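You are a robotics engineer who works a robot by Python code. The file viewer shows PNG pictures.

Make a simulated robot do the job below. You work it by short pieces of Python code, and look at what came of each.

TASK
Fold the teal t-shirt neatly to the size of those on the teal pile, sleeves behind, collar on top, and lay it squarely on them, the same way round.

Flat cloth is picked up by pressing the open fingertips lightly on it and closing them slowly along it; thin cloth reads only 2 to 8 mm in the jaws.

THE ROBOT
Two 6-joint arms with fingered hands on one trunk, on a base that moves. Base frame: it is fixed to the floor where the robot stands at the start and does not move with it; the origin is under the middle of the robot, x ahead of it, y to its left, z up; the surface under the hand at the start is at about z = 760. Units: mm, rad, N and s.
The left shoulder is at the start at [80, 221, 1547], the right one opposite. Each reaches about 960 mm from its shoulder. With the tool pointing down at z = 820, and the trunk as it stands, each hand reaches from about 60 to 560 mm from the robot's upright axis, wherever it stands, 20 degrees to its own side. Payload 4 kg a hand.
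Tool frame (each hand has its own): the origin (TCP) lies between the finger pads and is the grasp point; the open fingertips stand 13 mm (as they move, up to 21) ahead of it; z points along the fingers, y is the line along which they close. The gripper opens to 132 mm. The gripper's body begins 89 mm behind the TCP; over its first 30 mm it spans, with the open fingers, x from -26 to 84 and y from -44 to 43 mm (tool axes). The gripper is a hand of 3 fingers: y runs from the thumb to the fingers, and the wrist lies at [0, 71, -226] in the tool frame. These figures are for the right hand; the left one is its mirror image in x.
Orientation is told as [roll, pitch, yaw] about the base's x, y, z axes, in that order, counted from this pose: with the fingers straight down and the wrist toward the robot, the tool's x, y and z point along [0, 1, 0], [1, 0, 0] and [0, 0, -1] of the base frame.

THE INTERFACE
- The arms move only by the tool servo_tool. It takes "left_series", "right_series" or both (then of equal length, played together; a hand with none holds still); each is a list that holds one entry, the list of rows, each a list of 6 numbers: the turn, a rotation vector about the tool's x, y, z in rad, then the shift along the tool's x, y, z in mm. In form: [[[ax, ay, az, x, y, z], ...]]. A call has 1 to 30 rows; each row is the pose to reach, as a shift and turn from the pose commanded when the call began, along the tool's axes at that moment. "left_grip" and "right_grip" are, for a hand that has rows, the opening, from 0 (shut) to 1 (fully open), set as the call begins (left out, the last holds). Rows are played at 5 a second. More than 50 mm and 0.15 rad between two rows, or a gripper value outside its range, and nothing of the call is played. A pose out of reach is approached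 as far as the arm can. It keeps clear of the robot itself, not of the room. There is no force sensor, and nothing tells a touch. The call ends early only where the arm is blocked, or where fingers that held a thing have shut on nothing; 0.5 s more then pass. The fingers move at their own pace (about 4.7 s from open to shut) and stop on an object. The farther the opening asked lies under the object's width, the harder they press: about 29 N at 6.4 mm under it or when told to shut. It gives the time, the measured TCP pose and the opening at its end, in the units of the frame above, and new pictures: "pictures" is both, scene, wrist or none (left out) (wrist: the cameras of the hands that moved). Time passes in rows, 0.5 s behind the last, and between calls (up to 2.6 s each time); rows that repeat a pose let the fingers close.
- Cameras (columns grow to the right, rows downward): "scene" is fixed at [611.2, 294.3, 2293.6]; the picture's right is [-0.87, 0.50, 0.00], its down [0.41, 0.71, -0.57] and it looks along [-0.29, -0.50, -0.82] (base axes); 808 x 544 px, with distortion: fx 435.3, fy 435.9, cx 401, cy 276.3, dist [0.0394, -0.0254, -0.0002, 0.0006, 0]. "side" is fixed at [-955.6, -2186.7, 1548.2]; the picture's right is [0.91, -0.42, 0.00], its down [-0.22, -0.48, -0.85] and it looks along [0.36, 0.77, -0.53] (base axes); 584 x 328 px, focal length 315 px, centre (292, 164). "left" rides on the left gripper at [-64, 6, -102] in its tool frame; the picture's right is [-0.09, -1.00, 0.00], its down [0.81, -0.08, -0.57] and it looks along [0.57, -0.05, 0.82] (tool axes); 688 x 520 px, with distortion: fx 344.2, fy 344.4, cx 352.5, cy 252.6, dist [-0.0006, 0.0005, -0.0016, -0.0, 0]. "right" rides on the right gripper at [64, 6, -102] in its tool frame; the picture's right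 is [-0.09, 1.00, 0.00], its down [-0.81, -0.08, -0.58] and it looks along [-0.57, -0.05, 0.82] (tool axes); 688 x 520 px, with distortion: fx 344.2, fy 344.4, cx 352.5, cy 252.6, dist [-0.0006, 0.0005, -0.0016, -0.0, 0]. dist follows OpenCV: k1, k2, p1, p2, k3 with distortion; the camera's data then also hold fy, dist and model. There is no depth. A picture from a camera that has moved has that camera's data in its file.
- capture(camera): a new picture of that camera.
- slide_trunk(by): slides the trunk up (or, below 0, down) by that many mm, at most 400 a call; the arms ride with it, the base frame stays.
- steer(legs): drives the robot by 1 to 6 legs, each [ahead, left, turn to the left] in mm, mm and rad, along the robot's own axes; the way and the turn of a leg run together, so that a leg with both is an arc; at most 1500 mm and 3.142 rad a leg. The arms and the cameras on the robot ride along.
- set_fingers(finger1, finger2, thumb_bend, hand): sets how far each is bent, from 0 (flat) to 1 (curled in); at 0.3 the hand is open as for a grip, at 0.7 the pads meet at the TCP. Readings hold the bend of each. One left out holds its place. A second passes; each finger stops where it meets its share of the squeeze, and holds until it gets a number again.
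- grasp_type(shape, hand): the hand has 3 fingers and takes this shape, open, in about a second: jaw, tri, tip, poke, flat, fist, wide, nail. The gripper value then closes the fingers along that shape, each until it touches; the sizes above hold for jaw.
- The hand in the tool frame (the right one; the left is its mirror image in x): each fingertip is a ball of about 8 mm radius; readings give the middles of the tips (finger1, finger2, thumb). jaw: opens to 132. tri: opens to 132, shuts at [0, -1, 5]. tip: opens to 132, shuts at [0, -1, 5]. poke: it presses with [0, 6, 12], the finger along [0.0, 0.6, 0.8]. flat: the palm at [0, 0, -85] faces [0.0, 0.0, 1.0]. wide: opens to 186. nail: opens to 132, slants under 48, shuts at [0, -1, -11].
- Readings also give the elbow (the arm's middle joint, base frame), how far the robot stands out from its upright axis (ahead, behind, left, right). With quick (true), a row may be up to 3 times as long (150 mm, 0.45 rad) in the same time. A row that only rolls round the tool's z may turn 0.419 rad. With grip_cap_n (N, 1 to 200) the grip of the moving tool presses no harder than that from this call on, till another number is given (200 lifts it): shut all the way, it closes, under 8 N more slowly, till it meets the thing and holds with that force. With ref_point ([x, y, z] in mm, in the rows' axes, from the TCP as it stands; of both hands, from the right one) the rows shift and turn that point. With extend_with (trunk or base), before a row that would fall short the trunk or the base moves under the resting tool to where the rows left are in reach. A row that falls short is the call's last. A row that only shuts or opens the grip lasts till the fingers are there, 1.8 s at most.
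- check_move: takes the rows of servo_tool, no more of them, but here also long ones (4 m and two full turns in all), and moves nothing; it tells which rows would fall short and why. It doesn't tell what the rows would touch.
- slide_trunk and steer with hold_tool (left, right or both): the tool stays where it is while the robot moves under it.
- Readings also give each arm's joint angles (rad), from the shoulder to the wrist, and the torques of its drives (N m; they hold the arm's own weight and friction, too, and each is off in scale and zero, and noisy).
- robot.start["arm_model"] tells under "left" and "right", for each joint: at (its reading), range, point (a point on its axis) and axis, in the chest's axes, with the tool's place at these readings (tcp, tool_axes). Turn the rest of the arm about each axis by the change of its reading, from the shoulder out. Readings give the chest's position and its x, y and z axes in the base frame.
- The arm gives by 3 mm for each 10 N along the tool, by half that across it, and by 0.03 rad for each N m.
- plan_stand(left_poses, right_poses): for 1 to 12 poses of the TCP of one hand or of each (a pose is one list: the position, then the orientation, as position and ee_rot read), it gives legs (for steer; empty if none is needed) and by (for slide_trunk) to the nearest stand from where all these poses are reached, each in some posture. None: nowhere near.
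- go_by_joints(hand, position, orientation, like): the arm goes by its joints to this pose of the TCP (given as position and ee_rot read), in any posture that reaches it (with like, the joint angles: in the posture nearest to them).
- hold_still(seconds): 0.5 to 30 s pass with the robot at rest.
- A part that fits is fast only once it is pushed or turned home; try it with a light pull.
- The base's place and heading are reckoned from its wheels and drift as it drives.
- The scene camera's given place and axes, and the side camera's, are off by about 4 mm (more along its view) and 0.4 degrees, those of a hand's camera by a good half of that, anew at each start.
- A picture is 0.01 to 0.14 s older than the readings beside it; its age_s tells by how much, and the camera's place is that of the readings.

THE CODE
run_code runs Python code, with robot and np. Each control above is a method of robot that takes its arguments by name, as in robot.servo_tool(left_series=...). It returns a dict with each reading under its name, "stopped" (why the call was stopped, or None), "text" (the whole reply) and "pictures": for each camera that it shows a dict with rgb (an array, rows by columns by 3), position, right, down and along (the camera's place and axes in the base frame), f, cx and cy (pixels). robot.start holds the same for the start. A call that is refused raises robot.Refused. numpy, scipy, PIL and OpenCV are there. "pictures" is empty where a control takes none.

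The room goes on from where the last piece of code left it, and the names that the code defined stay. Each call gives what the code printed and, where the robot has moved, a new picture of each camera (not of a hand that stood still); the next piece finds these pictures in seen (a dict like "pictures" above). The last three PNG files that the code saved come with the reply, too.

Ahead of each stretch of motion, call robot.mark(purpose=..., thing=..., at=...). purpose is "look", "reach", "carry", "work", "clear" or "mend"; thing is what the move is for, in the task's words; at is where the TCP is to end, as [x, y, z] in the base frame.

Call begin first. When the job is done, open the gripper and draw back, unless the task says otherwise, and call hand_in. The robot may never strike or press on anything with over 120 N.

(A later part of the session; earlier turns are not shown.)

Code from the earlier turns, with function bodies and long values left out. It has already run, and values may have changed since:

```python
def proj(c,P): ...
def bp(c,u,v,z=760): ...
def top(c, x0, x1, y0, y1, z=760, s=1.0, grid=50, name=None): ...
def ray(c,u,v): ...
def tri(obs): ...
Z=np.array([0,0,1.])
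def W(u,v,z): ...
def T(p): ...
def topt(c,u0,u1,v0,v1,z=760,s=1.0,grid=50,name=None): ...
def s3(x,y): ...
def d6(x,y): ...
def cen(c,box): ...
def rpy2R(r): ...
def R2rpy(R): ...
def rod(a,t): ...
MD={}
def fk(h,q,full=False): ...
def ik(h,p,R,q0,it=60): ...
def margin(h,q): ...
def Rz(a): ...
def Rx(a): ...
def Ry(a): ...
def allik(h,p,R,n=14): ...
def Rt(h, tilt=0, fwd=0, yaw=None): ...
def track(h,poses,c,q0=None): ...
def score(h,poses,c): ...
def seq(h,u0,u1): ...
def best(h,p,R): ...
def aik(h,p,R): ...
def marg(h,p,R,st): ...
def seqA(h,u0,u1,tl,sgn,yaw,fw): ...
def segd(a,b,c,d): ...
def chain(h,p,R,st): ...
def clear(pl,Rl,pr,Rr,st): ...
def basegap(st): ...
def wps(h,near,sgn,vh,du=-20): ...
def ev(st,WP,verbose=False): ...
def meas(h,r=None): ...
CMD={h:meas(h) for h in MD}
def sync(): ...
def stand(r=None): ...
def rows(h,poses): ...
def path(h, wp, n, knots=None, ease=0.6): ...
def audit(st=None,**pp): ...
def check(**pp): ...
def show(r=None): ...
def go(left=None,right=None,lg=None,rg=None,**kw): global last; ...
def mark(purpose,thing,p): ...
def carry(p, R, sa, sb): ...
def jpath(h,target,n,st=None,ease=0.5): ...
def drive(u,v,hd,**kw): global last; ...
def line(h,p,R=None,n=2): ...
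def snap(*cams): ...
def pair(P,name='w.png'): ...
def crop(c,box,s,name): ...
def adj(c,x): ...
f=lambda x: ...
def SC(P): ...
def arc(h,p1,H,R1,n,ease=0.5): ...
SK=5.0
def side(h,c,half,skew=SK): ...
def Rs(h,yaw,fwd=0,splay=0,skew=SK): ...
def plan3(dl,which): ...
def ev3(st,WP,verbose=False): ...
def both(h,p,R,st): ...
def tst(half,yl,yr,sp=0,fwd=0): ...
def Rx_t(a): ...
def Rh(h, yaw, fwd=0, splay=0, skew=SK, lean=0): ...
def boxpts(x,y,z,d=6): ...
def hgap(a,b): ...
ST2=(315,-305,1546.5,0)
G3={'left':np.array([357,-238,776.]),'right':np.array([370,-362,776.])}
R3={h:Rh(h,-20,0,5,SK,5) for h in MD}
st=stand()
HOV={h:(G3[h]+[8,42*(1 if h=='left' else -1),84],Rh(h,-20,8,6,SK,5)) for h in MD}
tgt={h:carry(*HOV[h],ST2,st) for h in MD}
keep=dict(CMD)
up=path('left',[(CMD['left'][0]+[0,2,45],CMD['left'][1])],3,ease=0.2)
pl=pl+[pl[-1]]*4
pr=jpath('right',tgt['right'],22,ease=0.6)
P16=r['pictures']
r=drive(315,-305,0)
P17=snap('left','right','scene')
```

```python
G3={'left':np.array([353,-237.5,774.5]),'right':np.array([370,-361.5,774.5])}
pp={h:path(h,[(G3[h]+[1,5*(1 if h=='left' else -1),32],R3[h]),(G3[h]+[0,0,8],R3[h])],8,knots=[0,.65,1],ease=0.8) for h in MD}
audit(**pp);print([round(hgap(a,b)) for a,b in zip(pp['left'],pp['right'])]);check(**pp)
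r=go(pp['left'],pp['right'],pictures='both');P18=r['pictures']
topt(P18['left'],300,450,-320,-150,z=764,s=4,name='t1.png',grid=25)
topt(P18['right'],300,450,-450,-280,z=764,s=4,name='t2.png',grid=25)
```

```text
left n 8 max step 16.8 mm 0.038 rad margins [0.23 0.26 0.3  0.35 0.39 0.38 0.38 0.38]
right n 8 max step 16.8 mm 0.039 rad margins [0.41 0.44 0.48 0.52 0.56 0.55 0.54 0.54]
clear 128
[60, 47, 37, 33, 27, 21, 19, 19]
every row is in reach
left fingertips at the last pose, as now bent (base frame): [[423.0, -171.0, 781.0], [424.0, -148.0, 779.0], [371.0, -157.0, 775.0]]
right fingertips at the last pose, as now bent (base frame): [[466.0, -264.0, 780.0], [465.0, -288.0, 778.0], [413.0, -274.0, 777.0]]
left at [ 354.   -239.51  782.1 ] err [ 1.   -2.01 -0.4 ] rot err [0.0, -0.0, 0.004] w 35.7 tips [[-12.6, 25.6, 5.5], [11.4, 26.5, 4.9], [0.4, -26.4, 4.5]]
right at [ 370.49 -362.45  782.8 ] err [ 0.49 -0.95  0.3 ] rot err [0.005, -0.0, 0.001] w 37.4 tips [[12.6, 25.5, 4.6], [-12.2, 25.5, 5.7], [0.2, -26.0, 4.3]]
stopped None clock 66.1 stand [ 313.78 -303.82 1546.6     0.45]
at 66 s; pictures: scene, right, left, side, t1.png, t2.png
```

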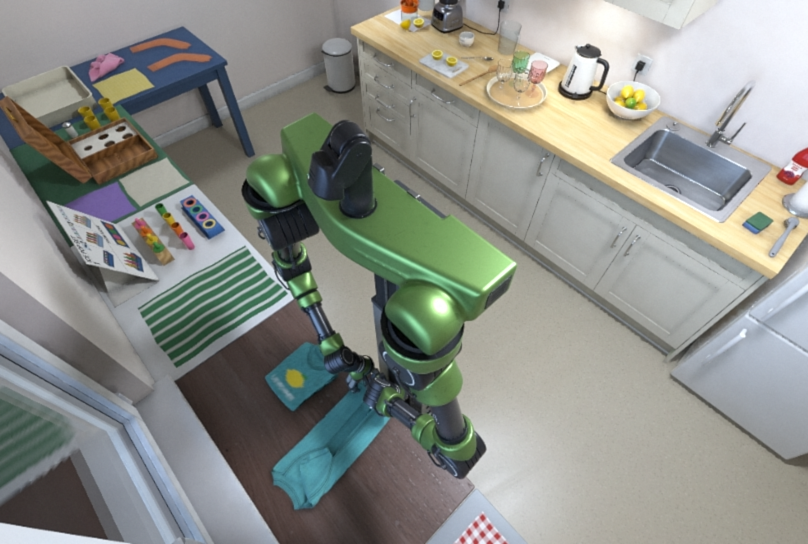

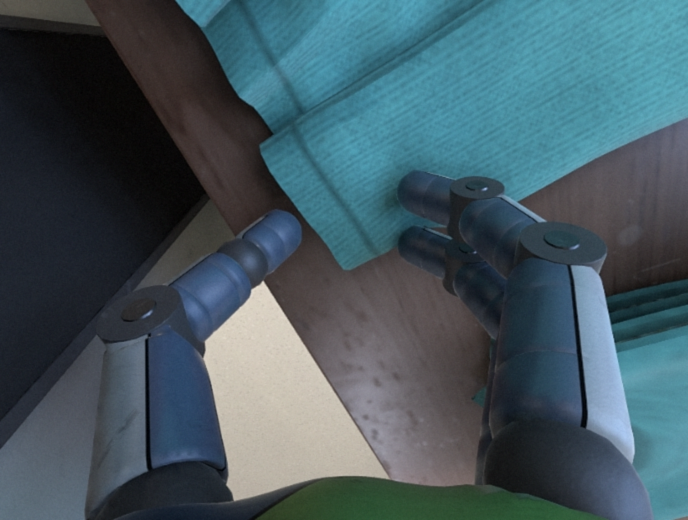

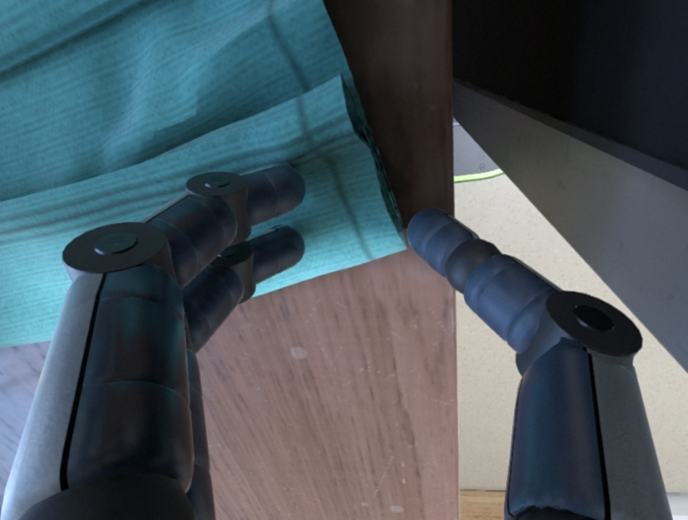

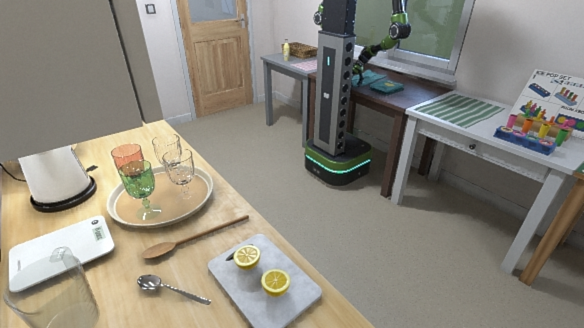

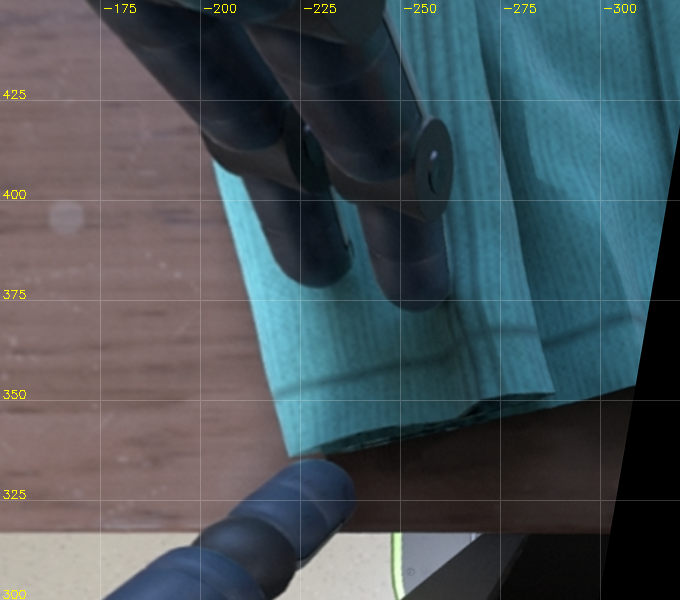

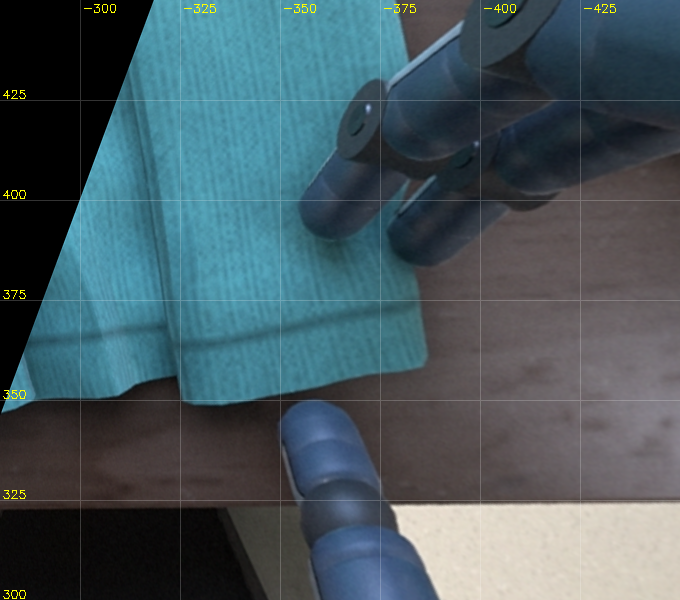

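```python
G3={'left':np.array([353,-235,774.3]),'right':np.array([370,-358.5,774.3])}
r=go(line('left',G3['left'],n=3),line('right',G3['right'],n=3))
mark('work','teal t-shirt, pinch the hem',G3['left'])
r=go(line('left',G3['left'],n=3),line('right',G3['right'],n=3),lg=0,rg=0,pictures='both');P19=r['pictures']
crop(P19['left'],(230,60,480,320),4,'t1.png');crop(P19['right'],(230,60,480,320),4,'t2.png')
topt(SC(P19),280,880,-700,0,z=766,s=1.8,name='t3.png')
```

```text
left at [ 353.45 -237.34  777.  ] err [ 0.45 -2.34  2.7 ] rot err [0.001, 0.009, 0.006] w 37.1 tips [[-12.6, 25.6, 5.5], [11.4, 26.5, 4.9], [0.1, -25.9, 3.3]]
right at [ 369.72 -359.41  776.2 ] err [-0.28 -0.91  1.9 ] rot err [0.005, -0.0, 0.001] w 37.8 tips [[12.6, 25.5, 4.6], [-12.2, 25.5, 5.7], [0.2, -26.0, 4.3]]
stopped None clock 67.3 stand [ 313.46 -304.36 1546.8     0.45]
left at [ 354.72 -237.62  776.4 ] err [ 1.72 -2.62  2.1 ] rot err [-0.004, -0.001, 0.003] w 0.0 tips [[-11.8, 4.7, 6.3], [12.6, 5.4, 3.5], [-0.1, -6.5, 4.3]]
right at [ 370.75 -358.92  776.2 ] err [ 0.75 -0.42  1.9 ] rot err [0.004, -0.002, 0.001] w 1.0 tips [[11.4, 11.0, 3.8], [-11.6, 10.3, 4.8], [0.3, -5.3, 4.6]]
stopped None clock 70.1 stand [ 313.95 -303.96 1546.6     0.45]
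at 70 s; pictures: scene, right, left, side, t1.png, t2.png, t3.png
```

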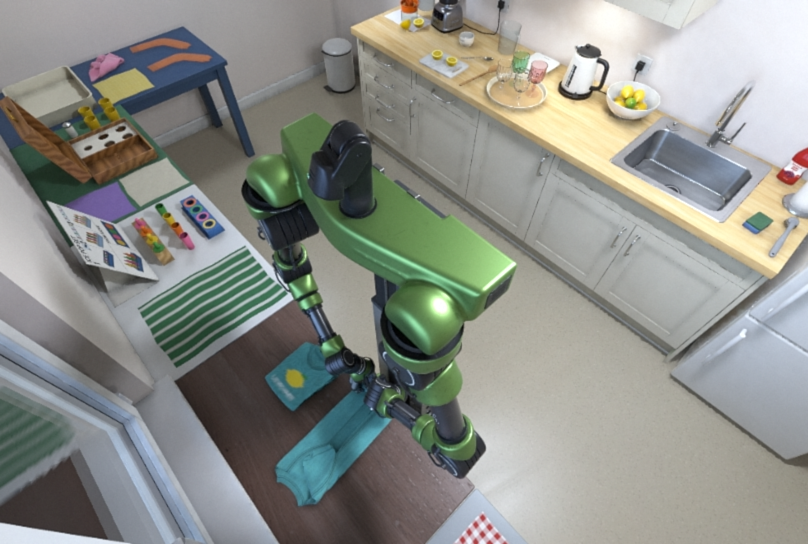

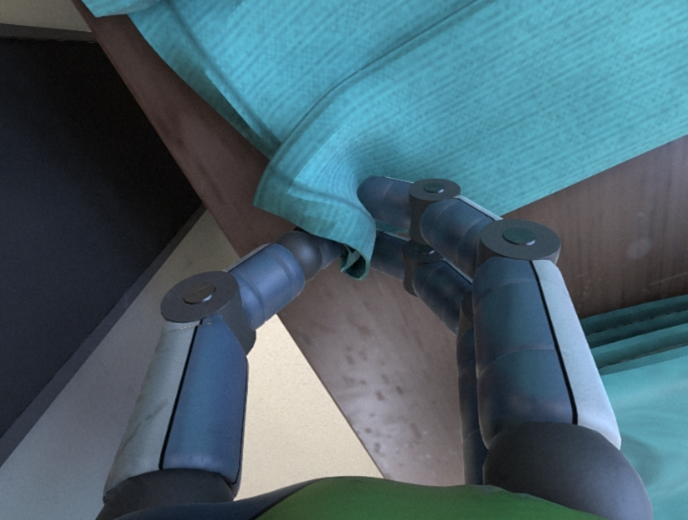

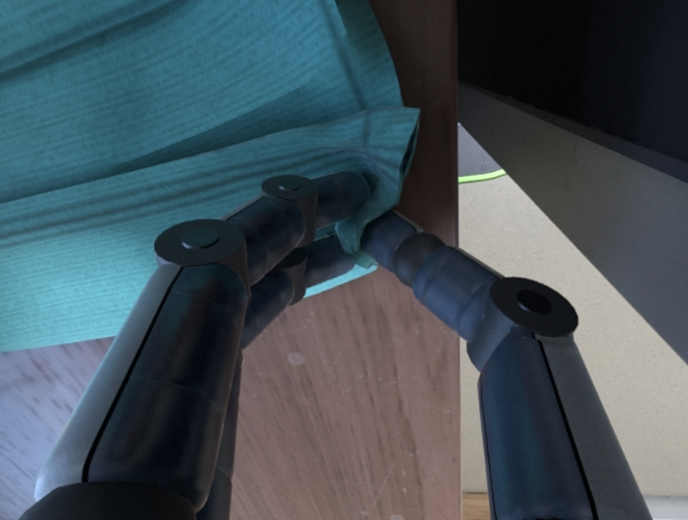

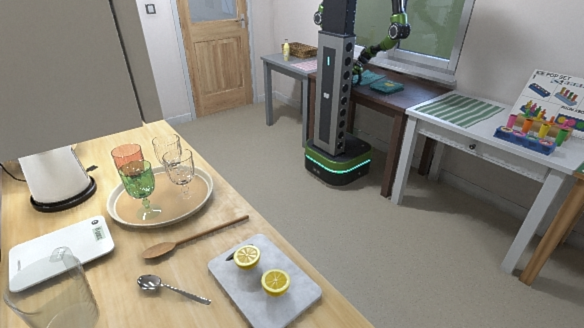

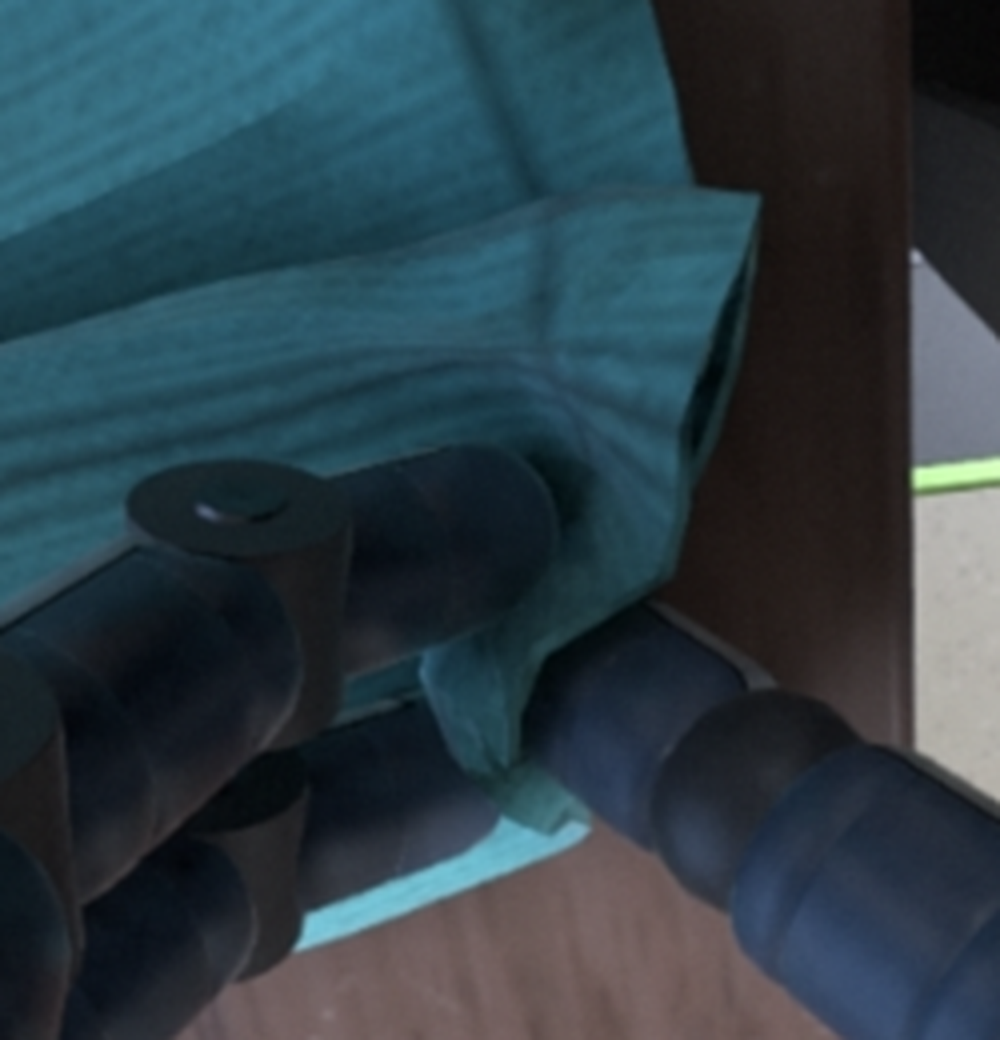

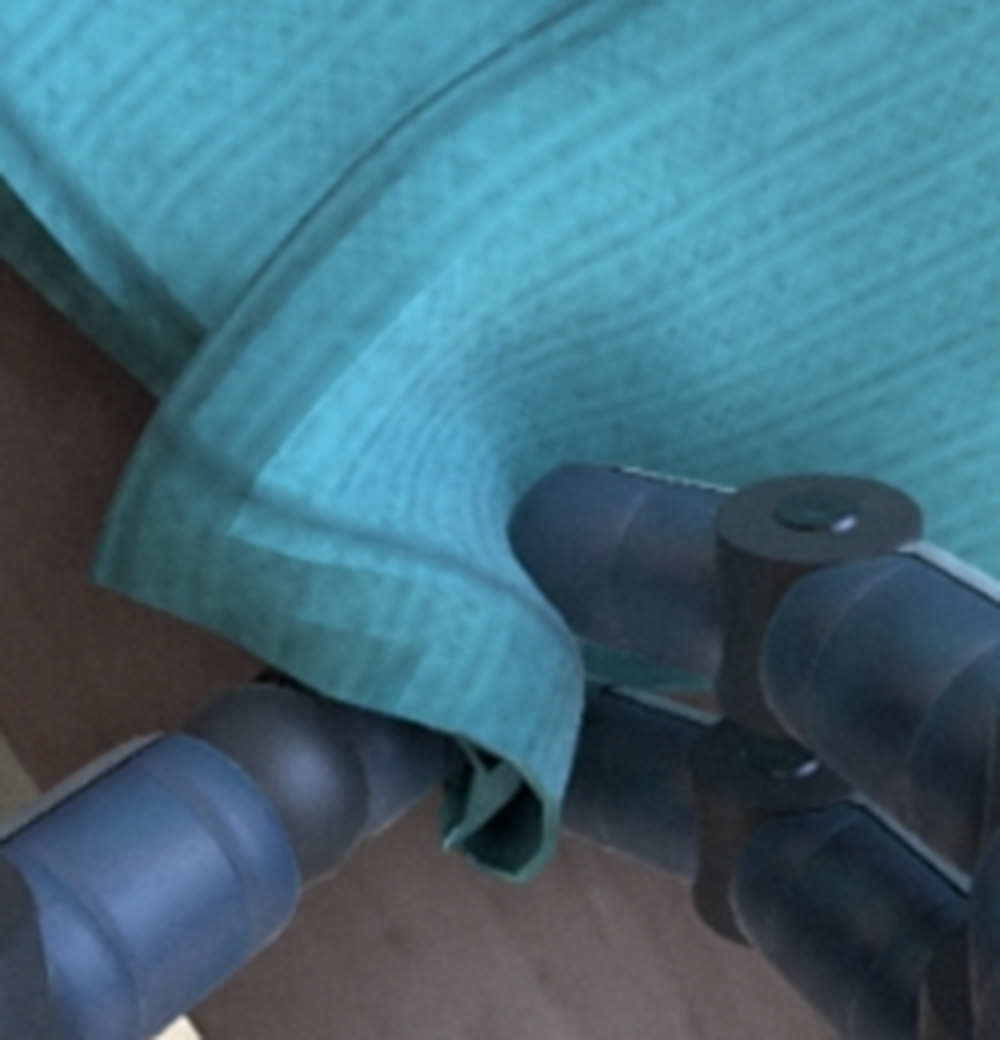

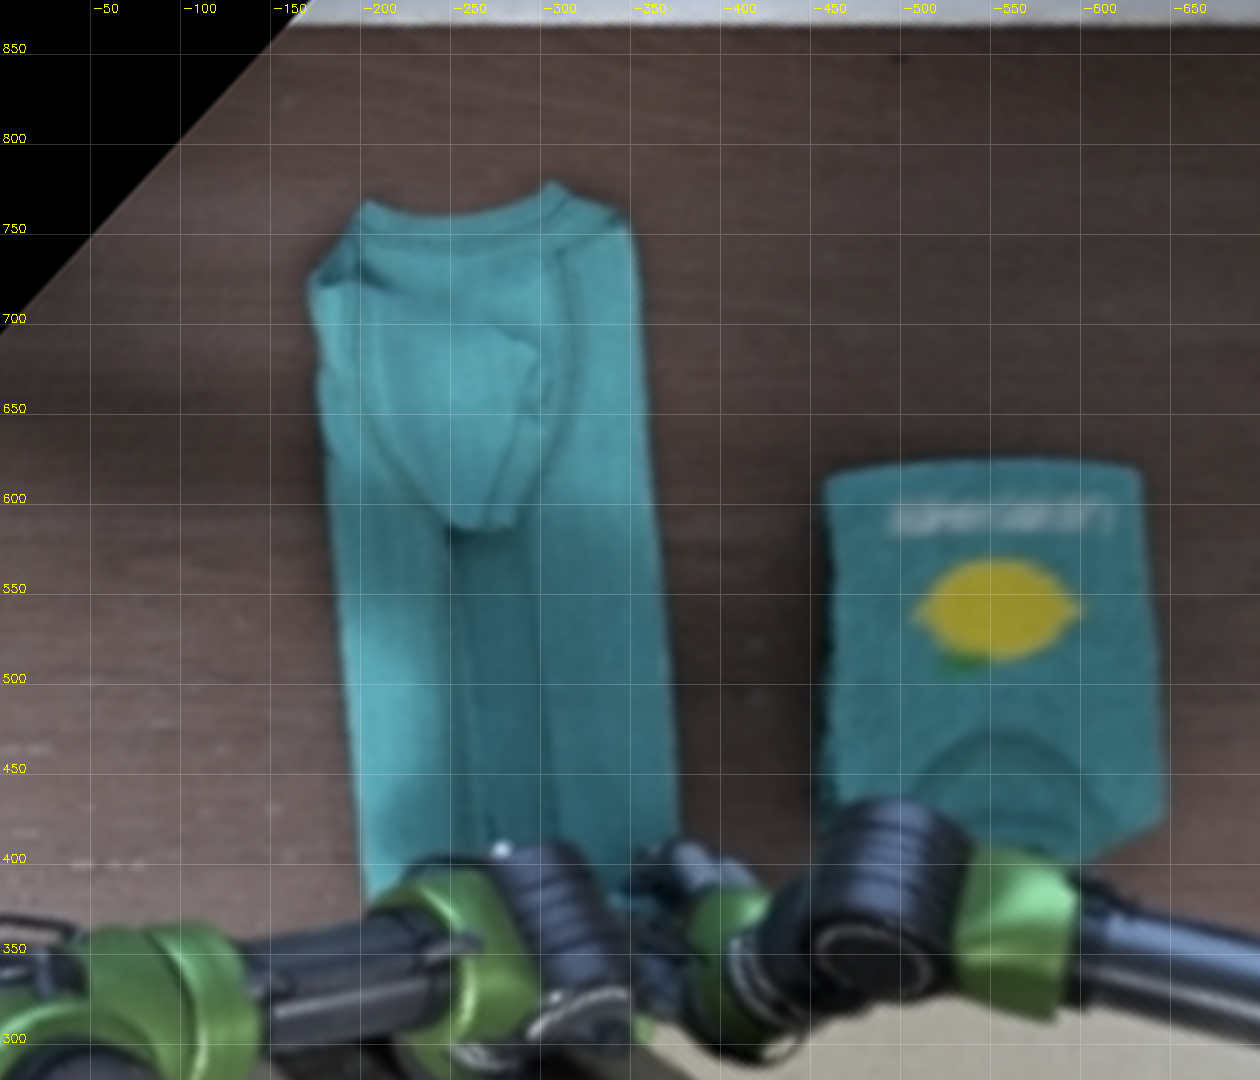

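```python
E3={'left':np.array([722,-200,797.]),'right':np.array([735,-335,797.])}
n=26;t=np.arange(1,n+1)/n;t=0.6*t+0.4*(0.5-0.5*np.cos(np.pi*t))
A3={}
for h in MD:
    p0=CMD[h][0];o=[]
    for s in t:
        k=0.75*(0.5-0.5*np.cos(np.pi*s))+0.25*s
        p=p0+(E3[h]-p0)*k+Z*140*np.sin(np.pi*s)
        p[1]+=(1 if h=='left' else -1)*5.5*(min(1,s*2.5)-k)
        o.append((p,Rh(h,-20,27*np.sin(np.pi*s)**1.3,5+4*np.sin(np.pi*s),SK,5-8*s)))
    A3[h]=o
audit(**A3);print([round(hgap(a,b)) for a,b in zip(A3['left'],A3['right'])]);check(**A3)
```

```text
left n 26 max step 25.1 mm 0.059 rad margins [0.37 0.36 0.35 0.34 0.34 0.34 0.37 0.41 0.48 0.45 0.41 0.37 0.33 0.28 0.23 0.18 0.13 0.09 0.06 0.04 0.03 0.03 0.04 0.07 0.1  0.14]
right n 26 max step 24.8 mm 0.058 rad margins [0.53 0.52 0.51 0.51 0.51 0.51 0.49 0.48 0.47 0.48 0.48 0.48 0.49 0.48 0.41 0.34 0.28 0.23 0.2  0.17 0.16 0.16 0.18 0.2  0.24 0.28]
clear 128
[20, 22, 24, 26, 28, 31, 32, 32, 33, 33, 34, 33, 33, 33, 33, 32, 32, 31, 31, 30, 29, 29, 28, 28, 28, 27]
every row is in reach
left fingertips at the last pose, as now bent (base frame): [[754.0, -56.0, 792.0], [756.0, -32.0, 793.0], [742.0, -43.0, 793.0]]
right fingertips at the last pose, as now bent (base frame): [[801.0, -160.0, 793.0], [799.0, -183.0, 790.0], [784.0, -171.0, 793.0]]
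at 70 s; pictures: scene, side
```

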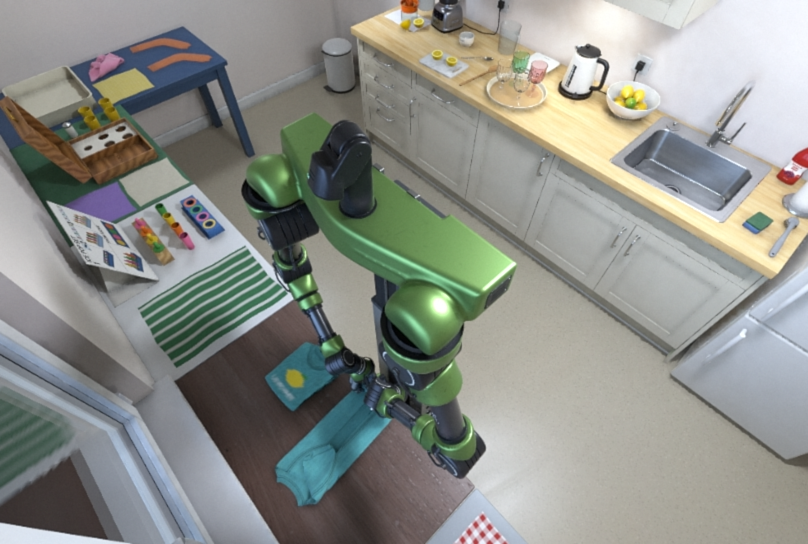

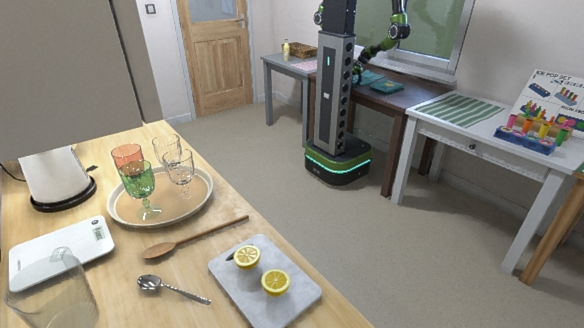

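```python
mark('work','teal t-shirt, fold the hem up to the collar',E3['left'])
r=go(A3['left'][:6],A3['right'][:6],pictures='both');P20=r['pictures']
crop(P20['left'],(230,20,520,320),4,'t1.png');crop(snap('side')['side'],(335,40,415,100),12,'t2.png')
```

```text
left at [ 394.88 -230.41  855.2 ] err [ 0.84 -1.29  0.14] rot err [-0.002, 0.003, -0.004] w 0.0 tips [[-11.8, 4.7, 6.3], [11.5, 5.4, 2.8], [-0.1, -6.5, 4.3]]
right at [ 411.14 -358.62  854.4 ] err [ 0.55 -0.75 -0.66] rot err [0.003, 0.004, 0.004] w 0.7 tips [[12.3, 9.9, 3.6], [-11.6, 10.3, 4.8], [1.3, -4.7, 4.1]]
stopped None clock 72.8 stand [ 313.88 -303.84 1546.5     0.45]
at 73 s; pictures: scene, right, left, side, t1.png, t2.png
```

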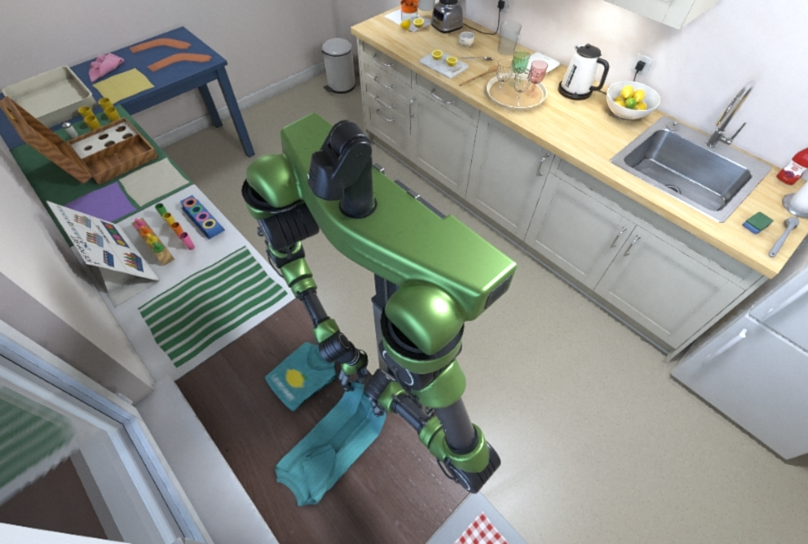

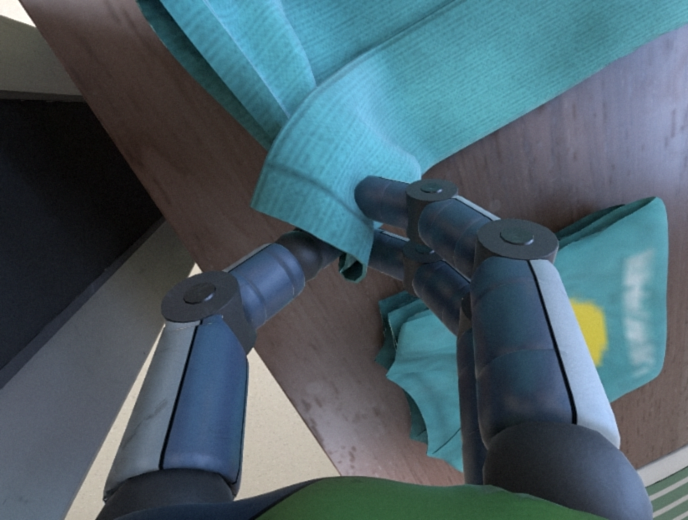

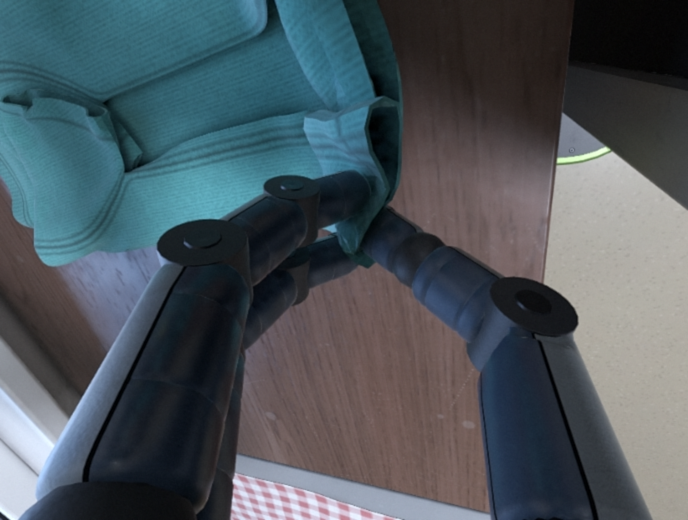

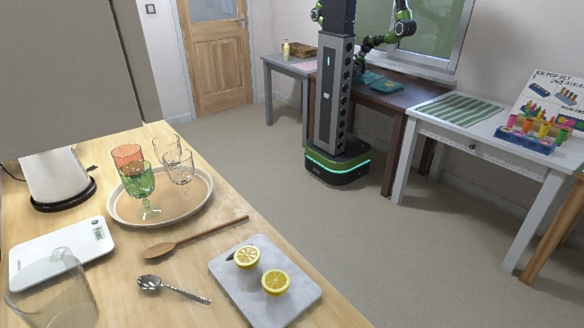

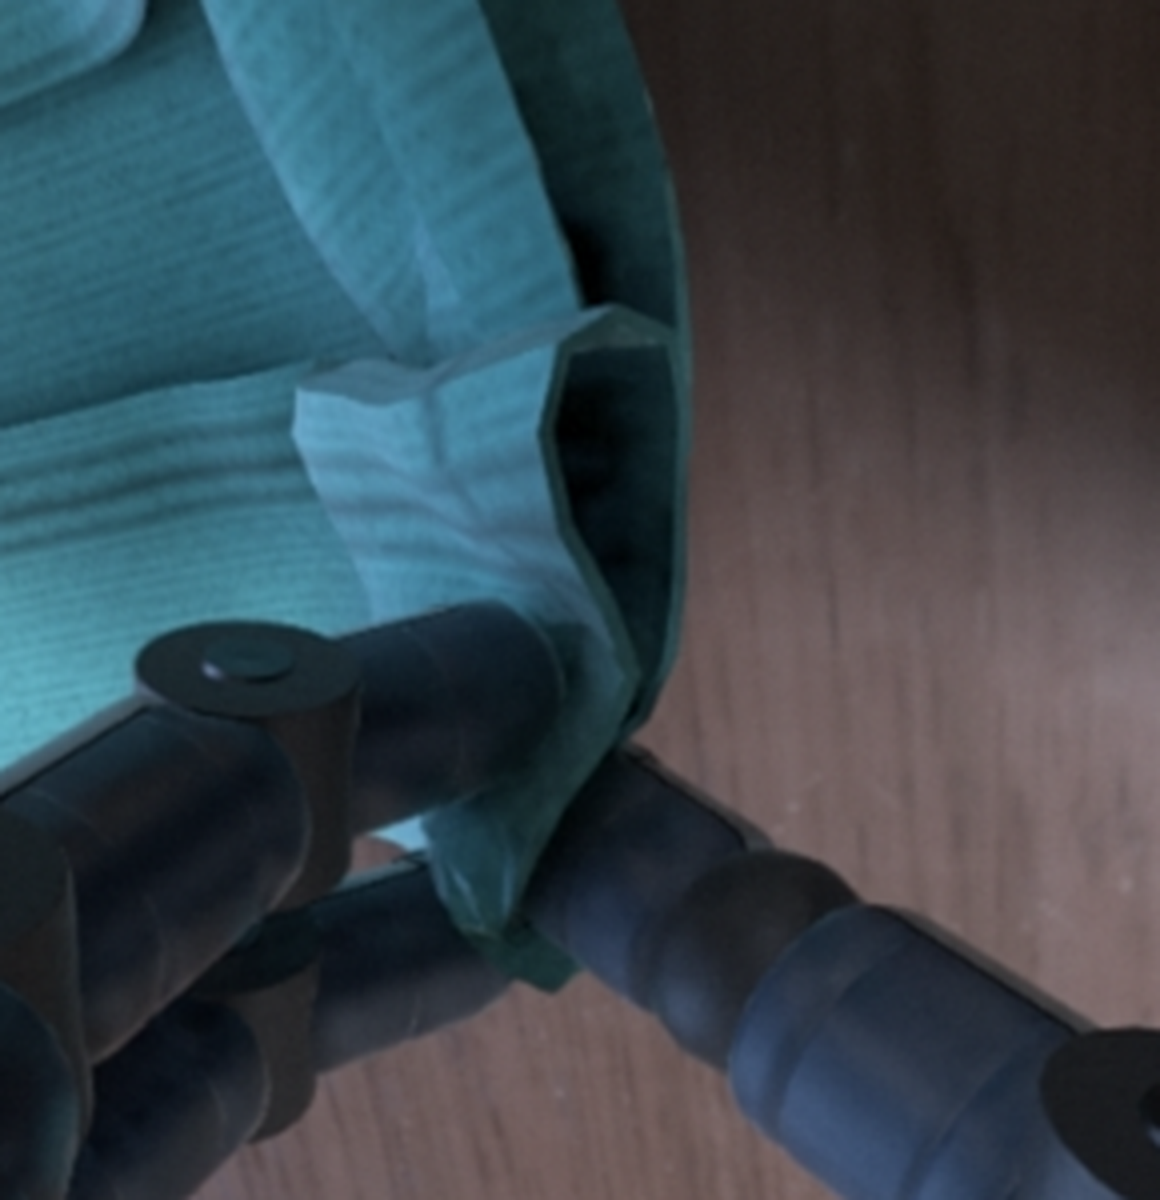

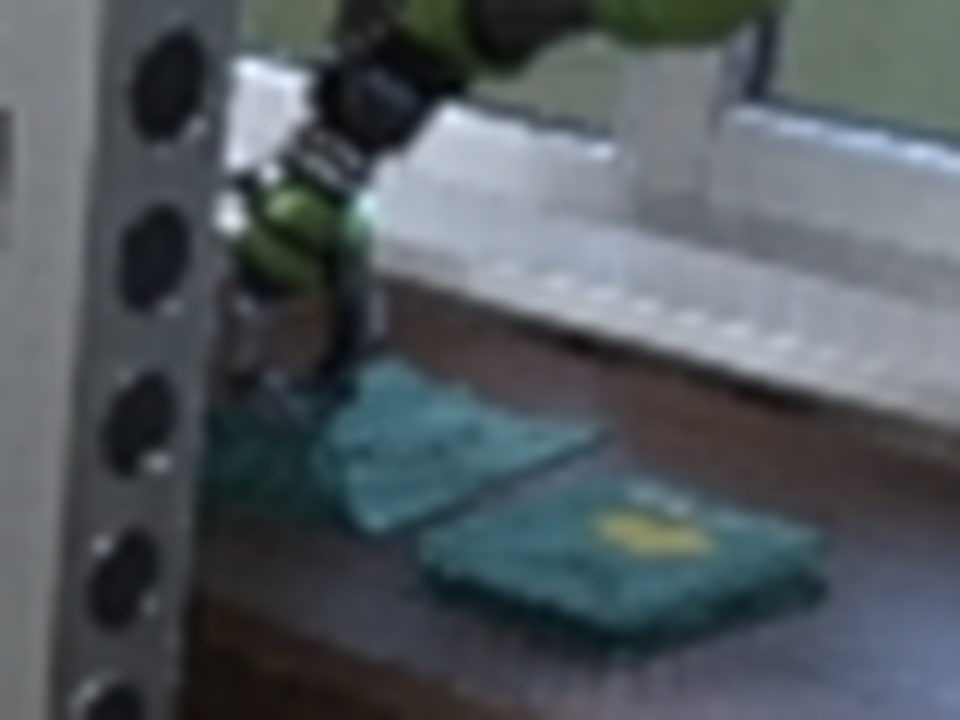

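```python
r=go(A3['left'][6:],A3['right'][6:],pictures='both');P21=r['pictures']
topt(SC(P21),400,880,-600,-50,z=772,s=2.2,name='t1.png')
topt(P21['left'],600,830,-330,-100,z=775,s=4,name='t2.png',grid=25)
topt(P21['right'],600,830,-450,-220,z=775,s=4,name='t3.png',grid=25)
```

```text
left at [ 723.02 -201.76  796.7 ] err [ 1.02 -1.76 -0.3 ] rot err [0.002, 0.0, -0.002] w 0.0 tips [[-11.6, 3.8, 7.0], [11.5, 5.4, 2.8], [-0.1, -6.5, 4.3]]
right at [ 735.37 -335.66  795.8 ] err [ 0.37 -0.66 -1.2 ] rot err [0.0, -0.005, 0.001] w 0.3 tips [[12.3, 9.9, 3.6], [-11.9, 8.8, 5.2], [1.3, -4.7, 4.1]]
stopped None clock 78.4 stand [ 316.37 -303.67 1546.6     0.45]
at 78 s; pictures: scene, right, left, side, t1.png, t2.png, t3.png
```

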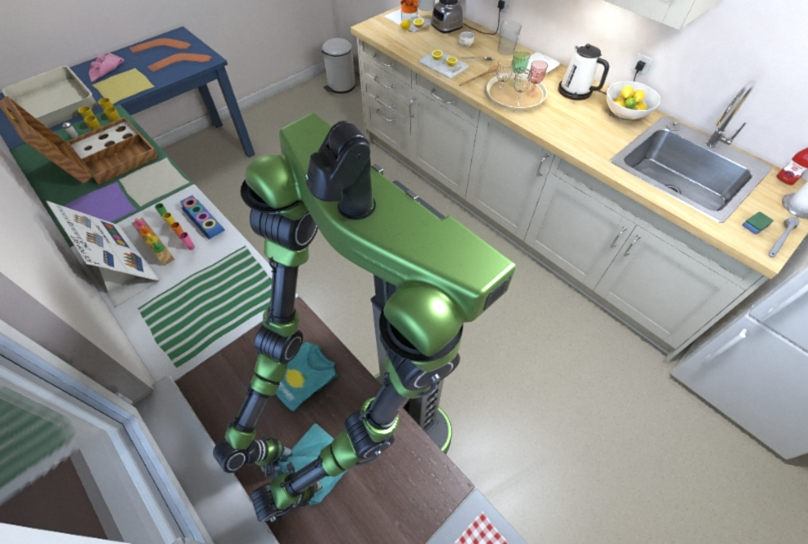

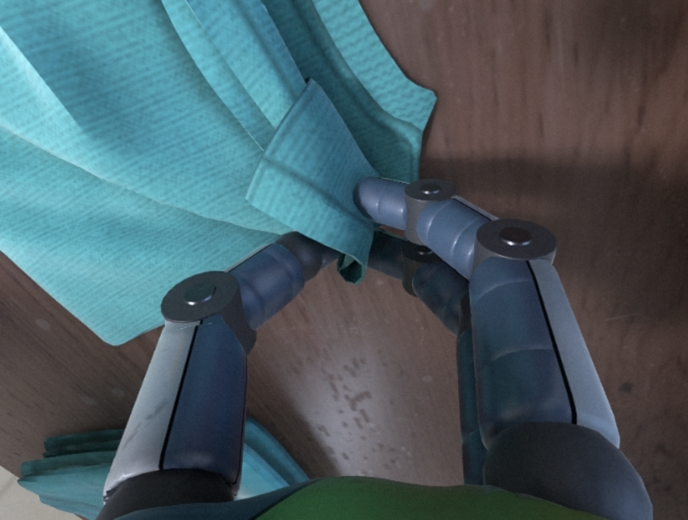

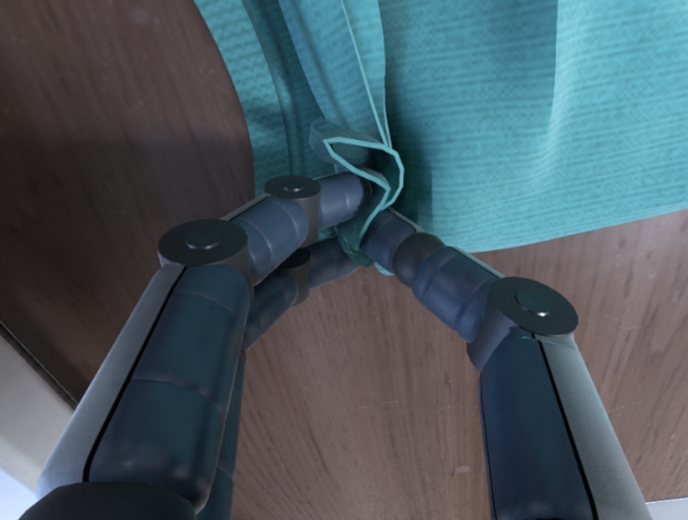

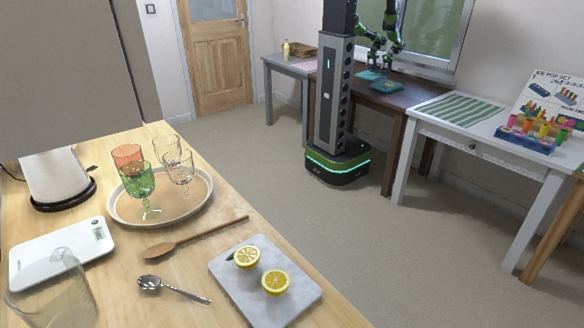

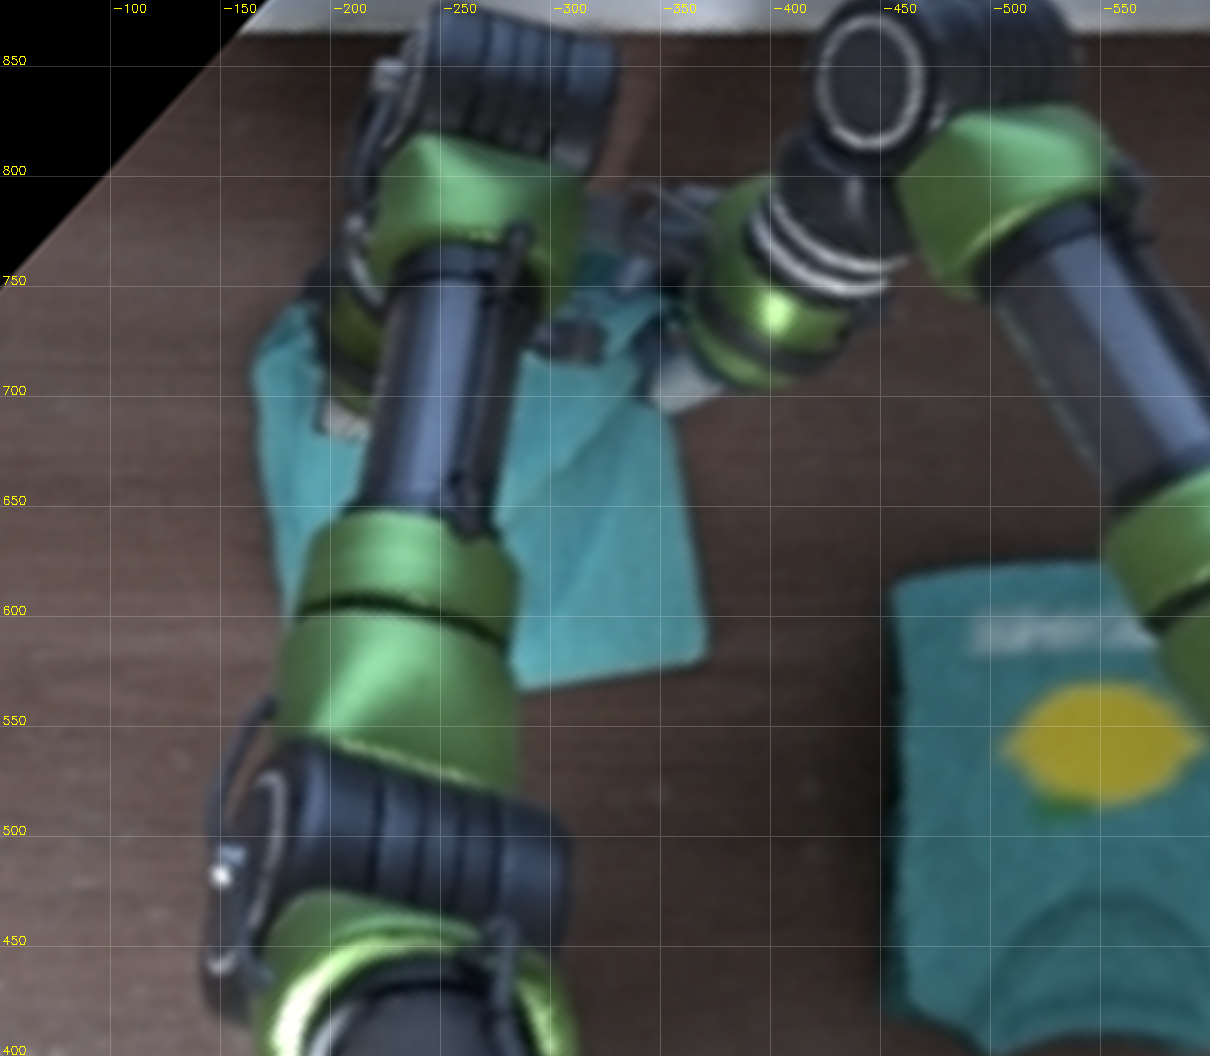

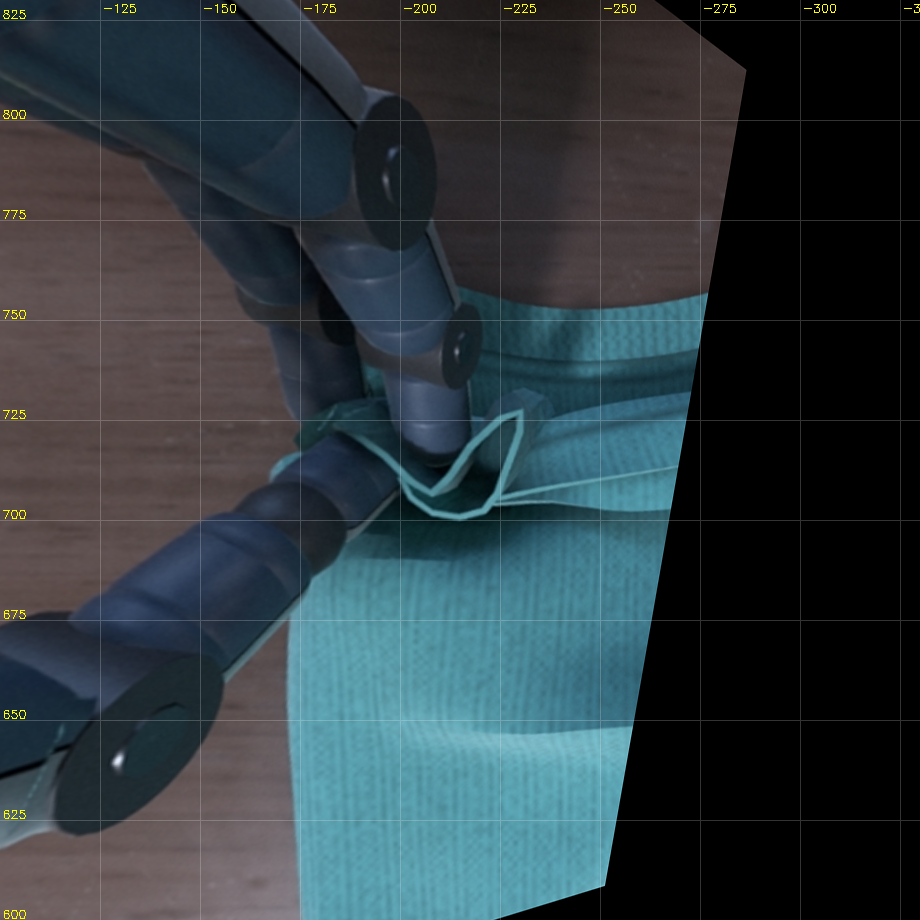

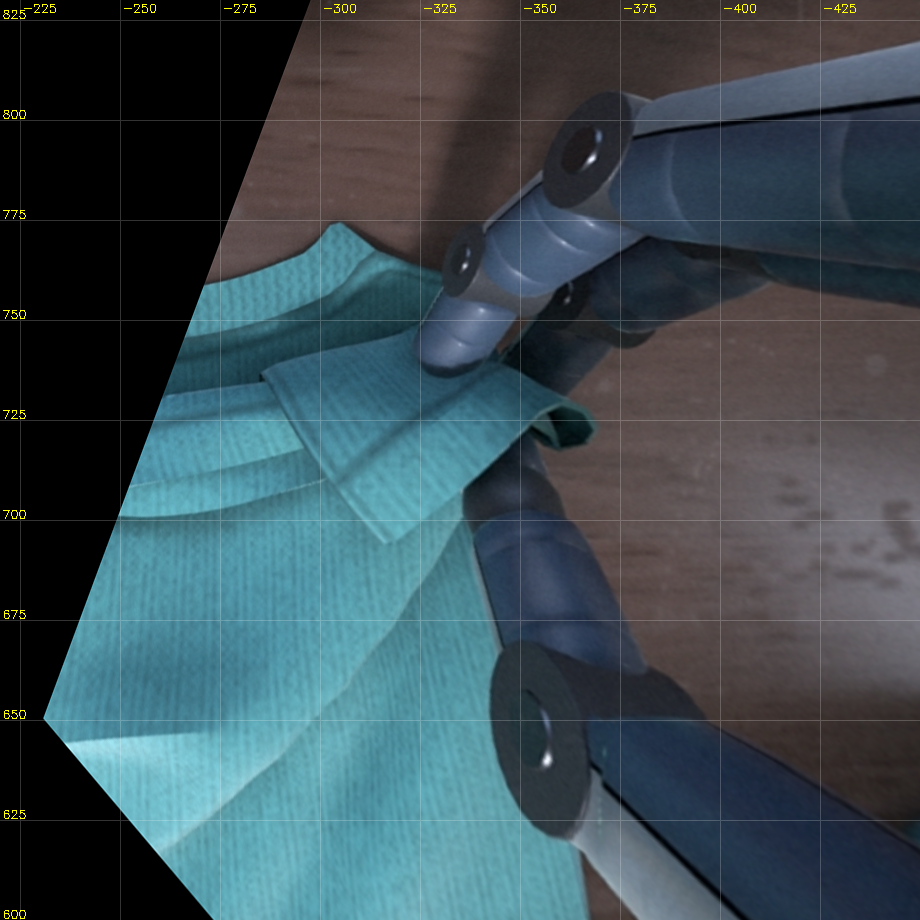

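```python
E3={'left':np.array([702,-201.5,796.]),'right':np.array([707,-337,796.])}
mark('mend','teal t-shirt, length of the fold',E3['left'])
pp={h:path(h,[((CMD[h][0]+E3[h])/2+[-18,-1,48],Rh(h,-20,8,6,SK,-2)),(E3[h]+[-30,-2,70],Rh(h,-20,11,6,SK,-2)),(E3[h]+[-9,-1,30],Rh(h,-20,4,5,SK,-3)),(E3[h],Rh(h,-20,0,5,SK,-3))],13,ease=0.4) for h in MD}
audit(**pp);print([round(hgap(a,b)) for a,b in zip(pp['left'],pp['right'])])
r=go(pp['left'],pp['right'],pictures='both');P22=r['pictures']
topt(SC(P22),400,880,-600,-50,z=772,s=2.2,name='t1.png')
topt(P22['left'],530,830,-330,-100,z=772,s=3,name='t2.png',grid=25)
topt(P22['right'],500,830,-450,-180,z=772,s=3,name='t3.png',grid=25)
```

```text
left n 13 max step 19.2 mm 0.047 rad margins [0.1  0.08 0.06 0.05 0.04 0.02 0.01 0.   0.02 0.04 0.06 0.09 0.11]
right n 13 max step 19.9 mm 0.048 rad margins [0.24 0.22 0.19 0.18 0.18 0.16 0.16 0.15 0.16 0.17 0.19 0.22 0.24]
clear 136
[27, 26, 26, 25, 24, 23, 20, 19, 19, 19, 19, 19, 19]
left at [ 704.26 -203.29  795.6 ] err [ 2.26 -1.79 -0.4 ] rot err [0.001, -0.004, -0.001] w 0.0 tips [[-11.6, 3.8, 7.0], [11.5, 5.4, 2.8], [-0.1, -6.5, 4.3]]
right at [ 707.64 -338.01  795.  ] err [ 0.64 -1.01 -1.  ] rot err [0.0, 0.002, 0.002] w 0.3 tips [[12.3, 9.9, 3.6], [-11.9, 8.8, 5.2], [1.3, -4.7, 4.1]]
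stopped None clock 81.6 stand [ 316.47 -303.69 1546.6     0.45]
at 82 s; pictures: scene, right, left, side, t1.png, t2.png, t3.png
```

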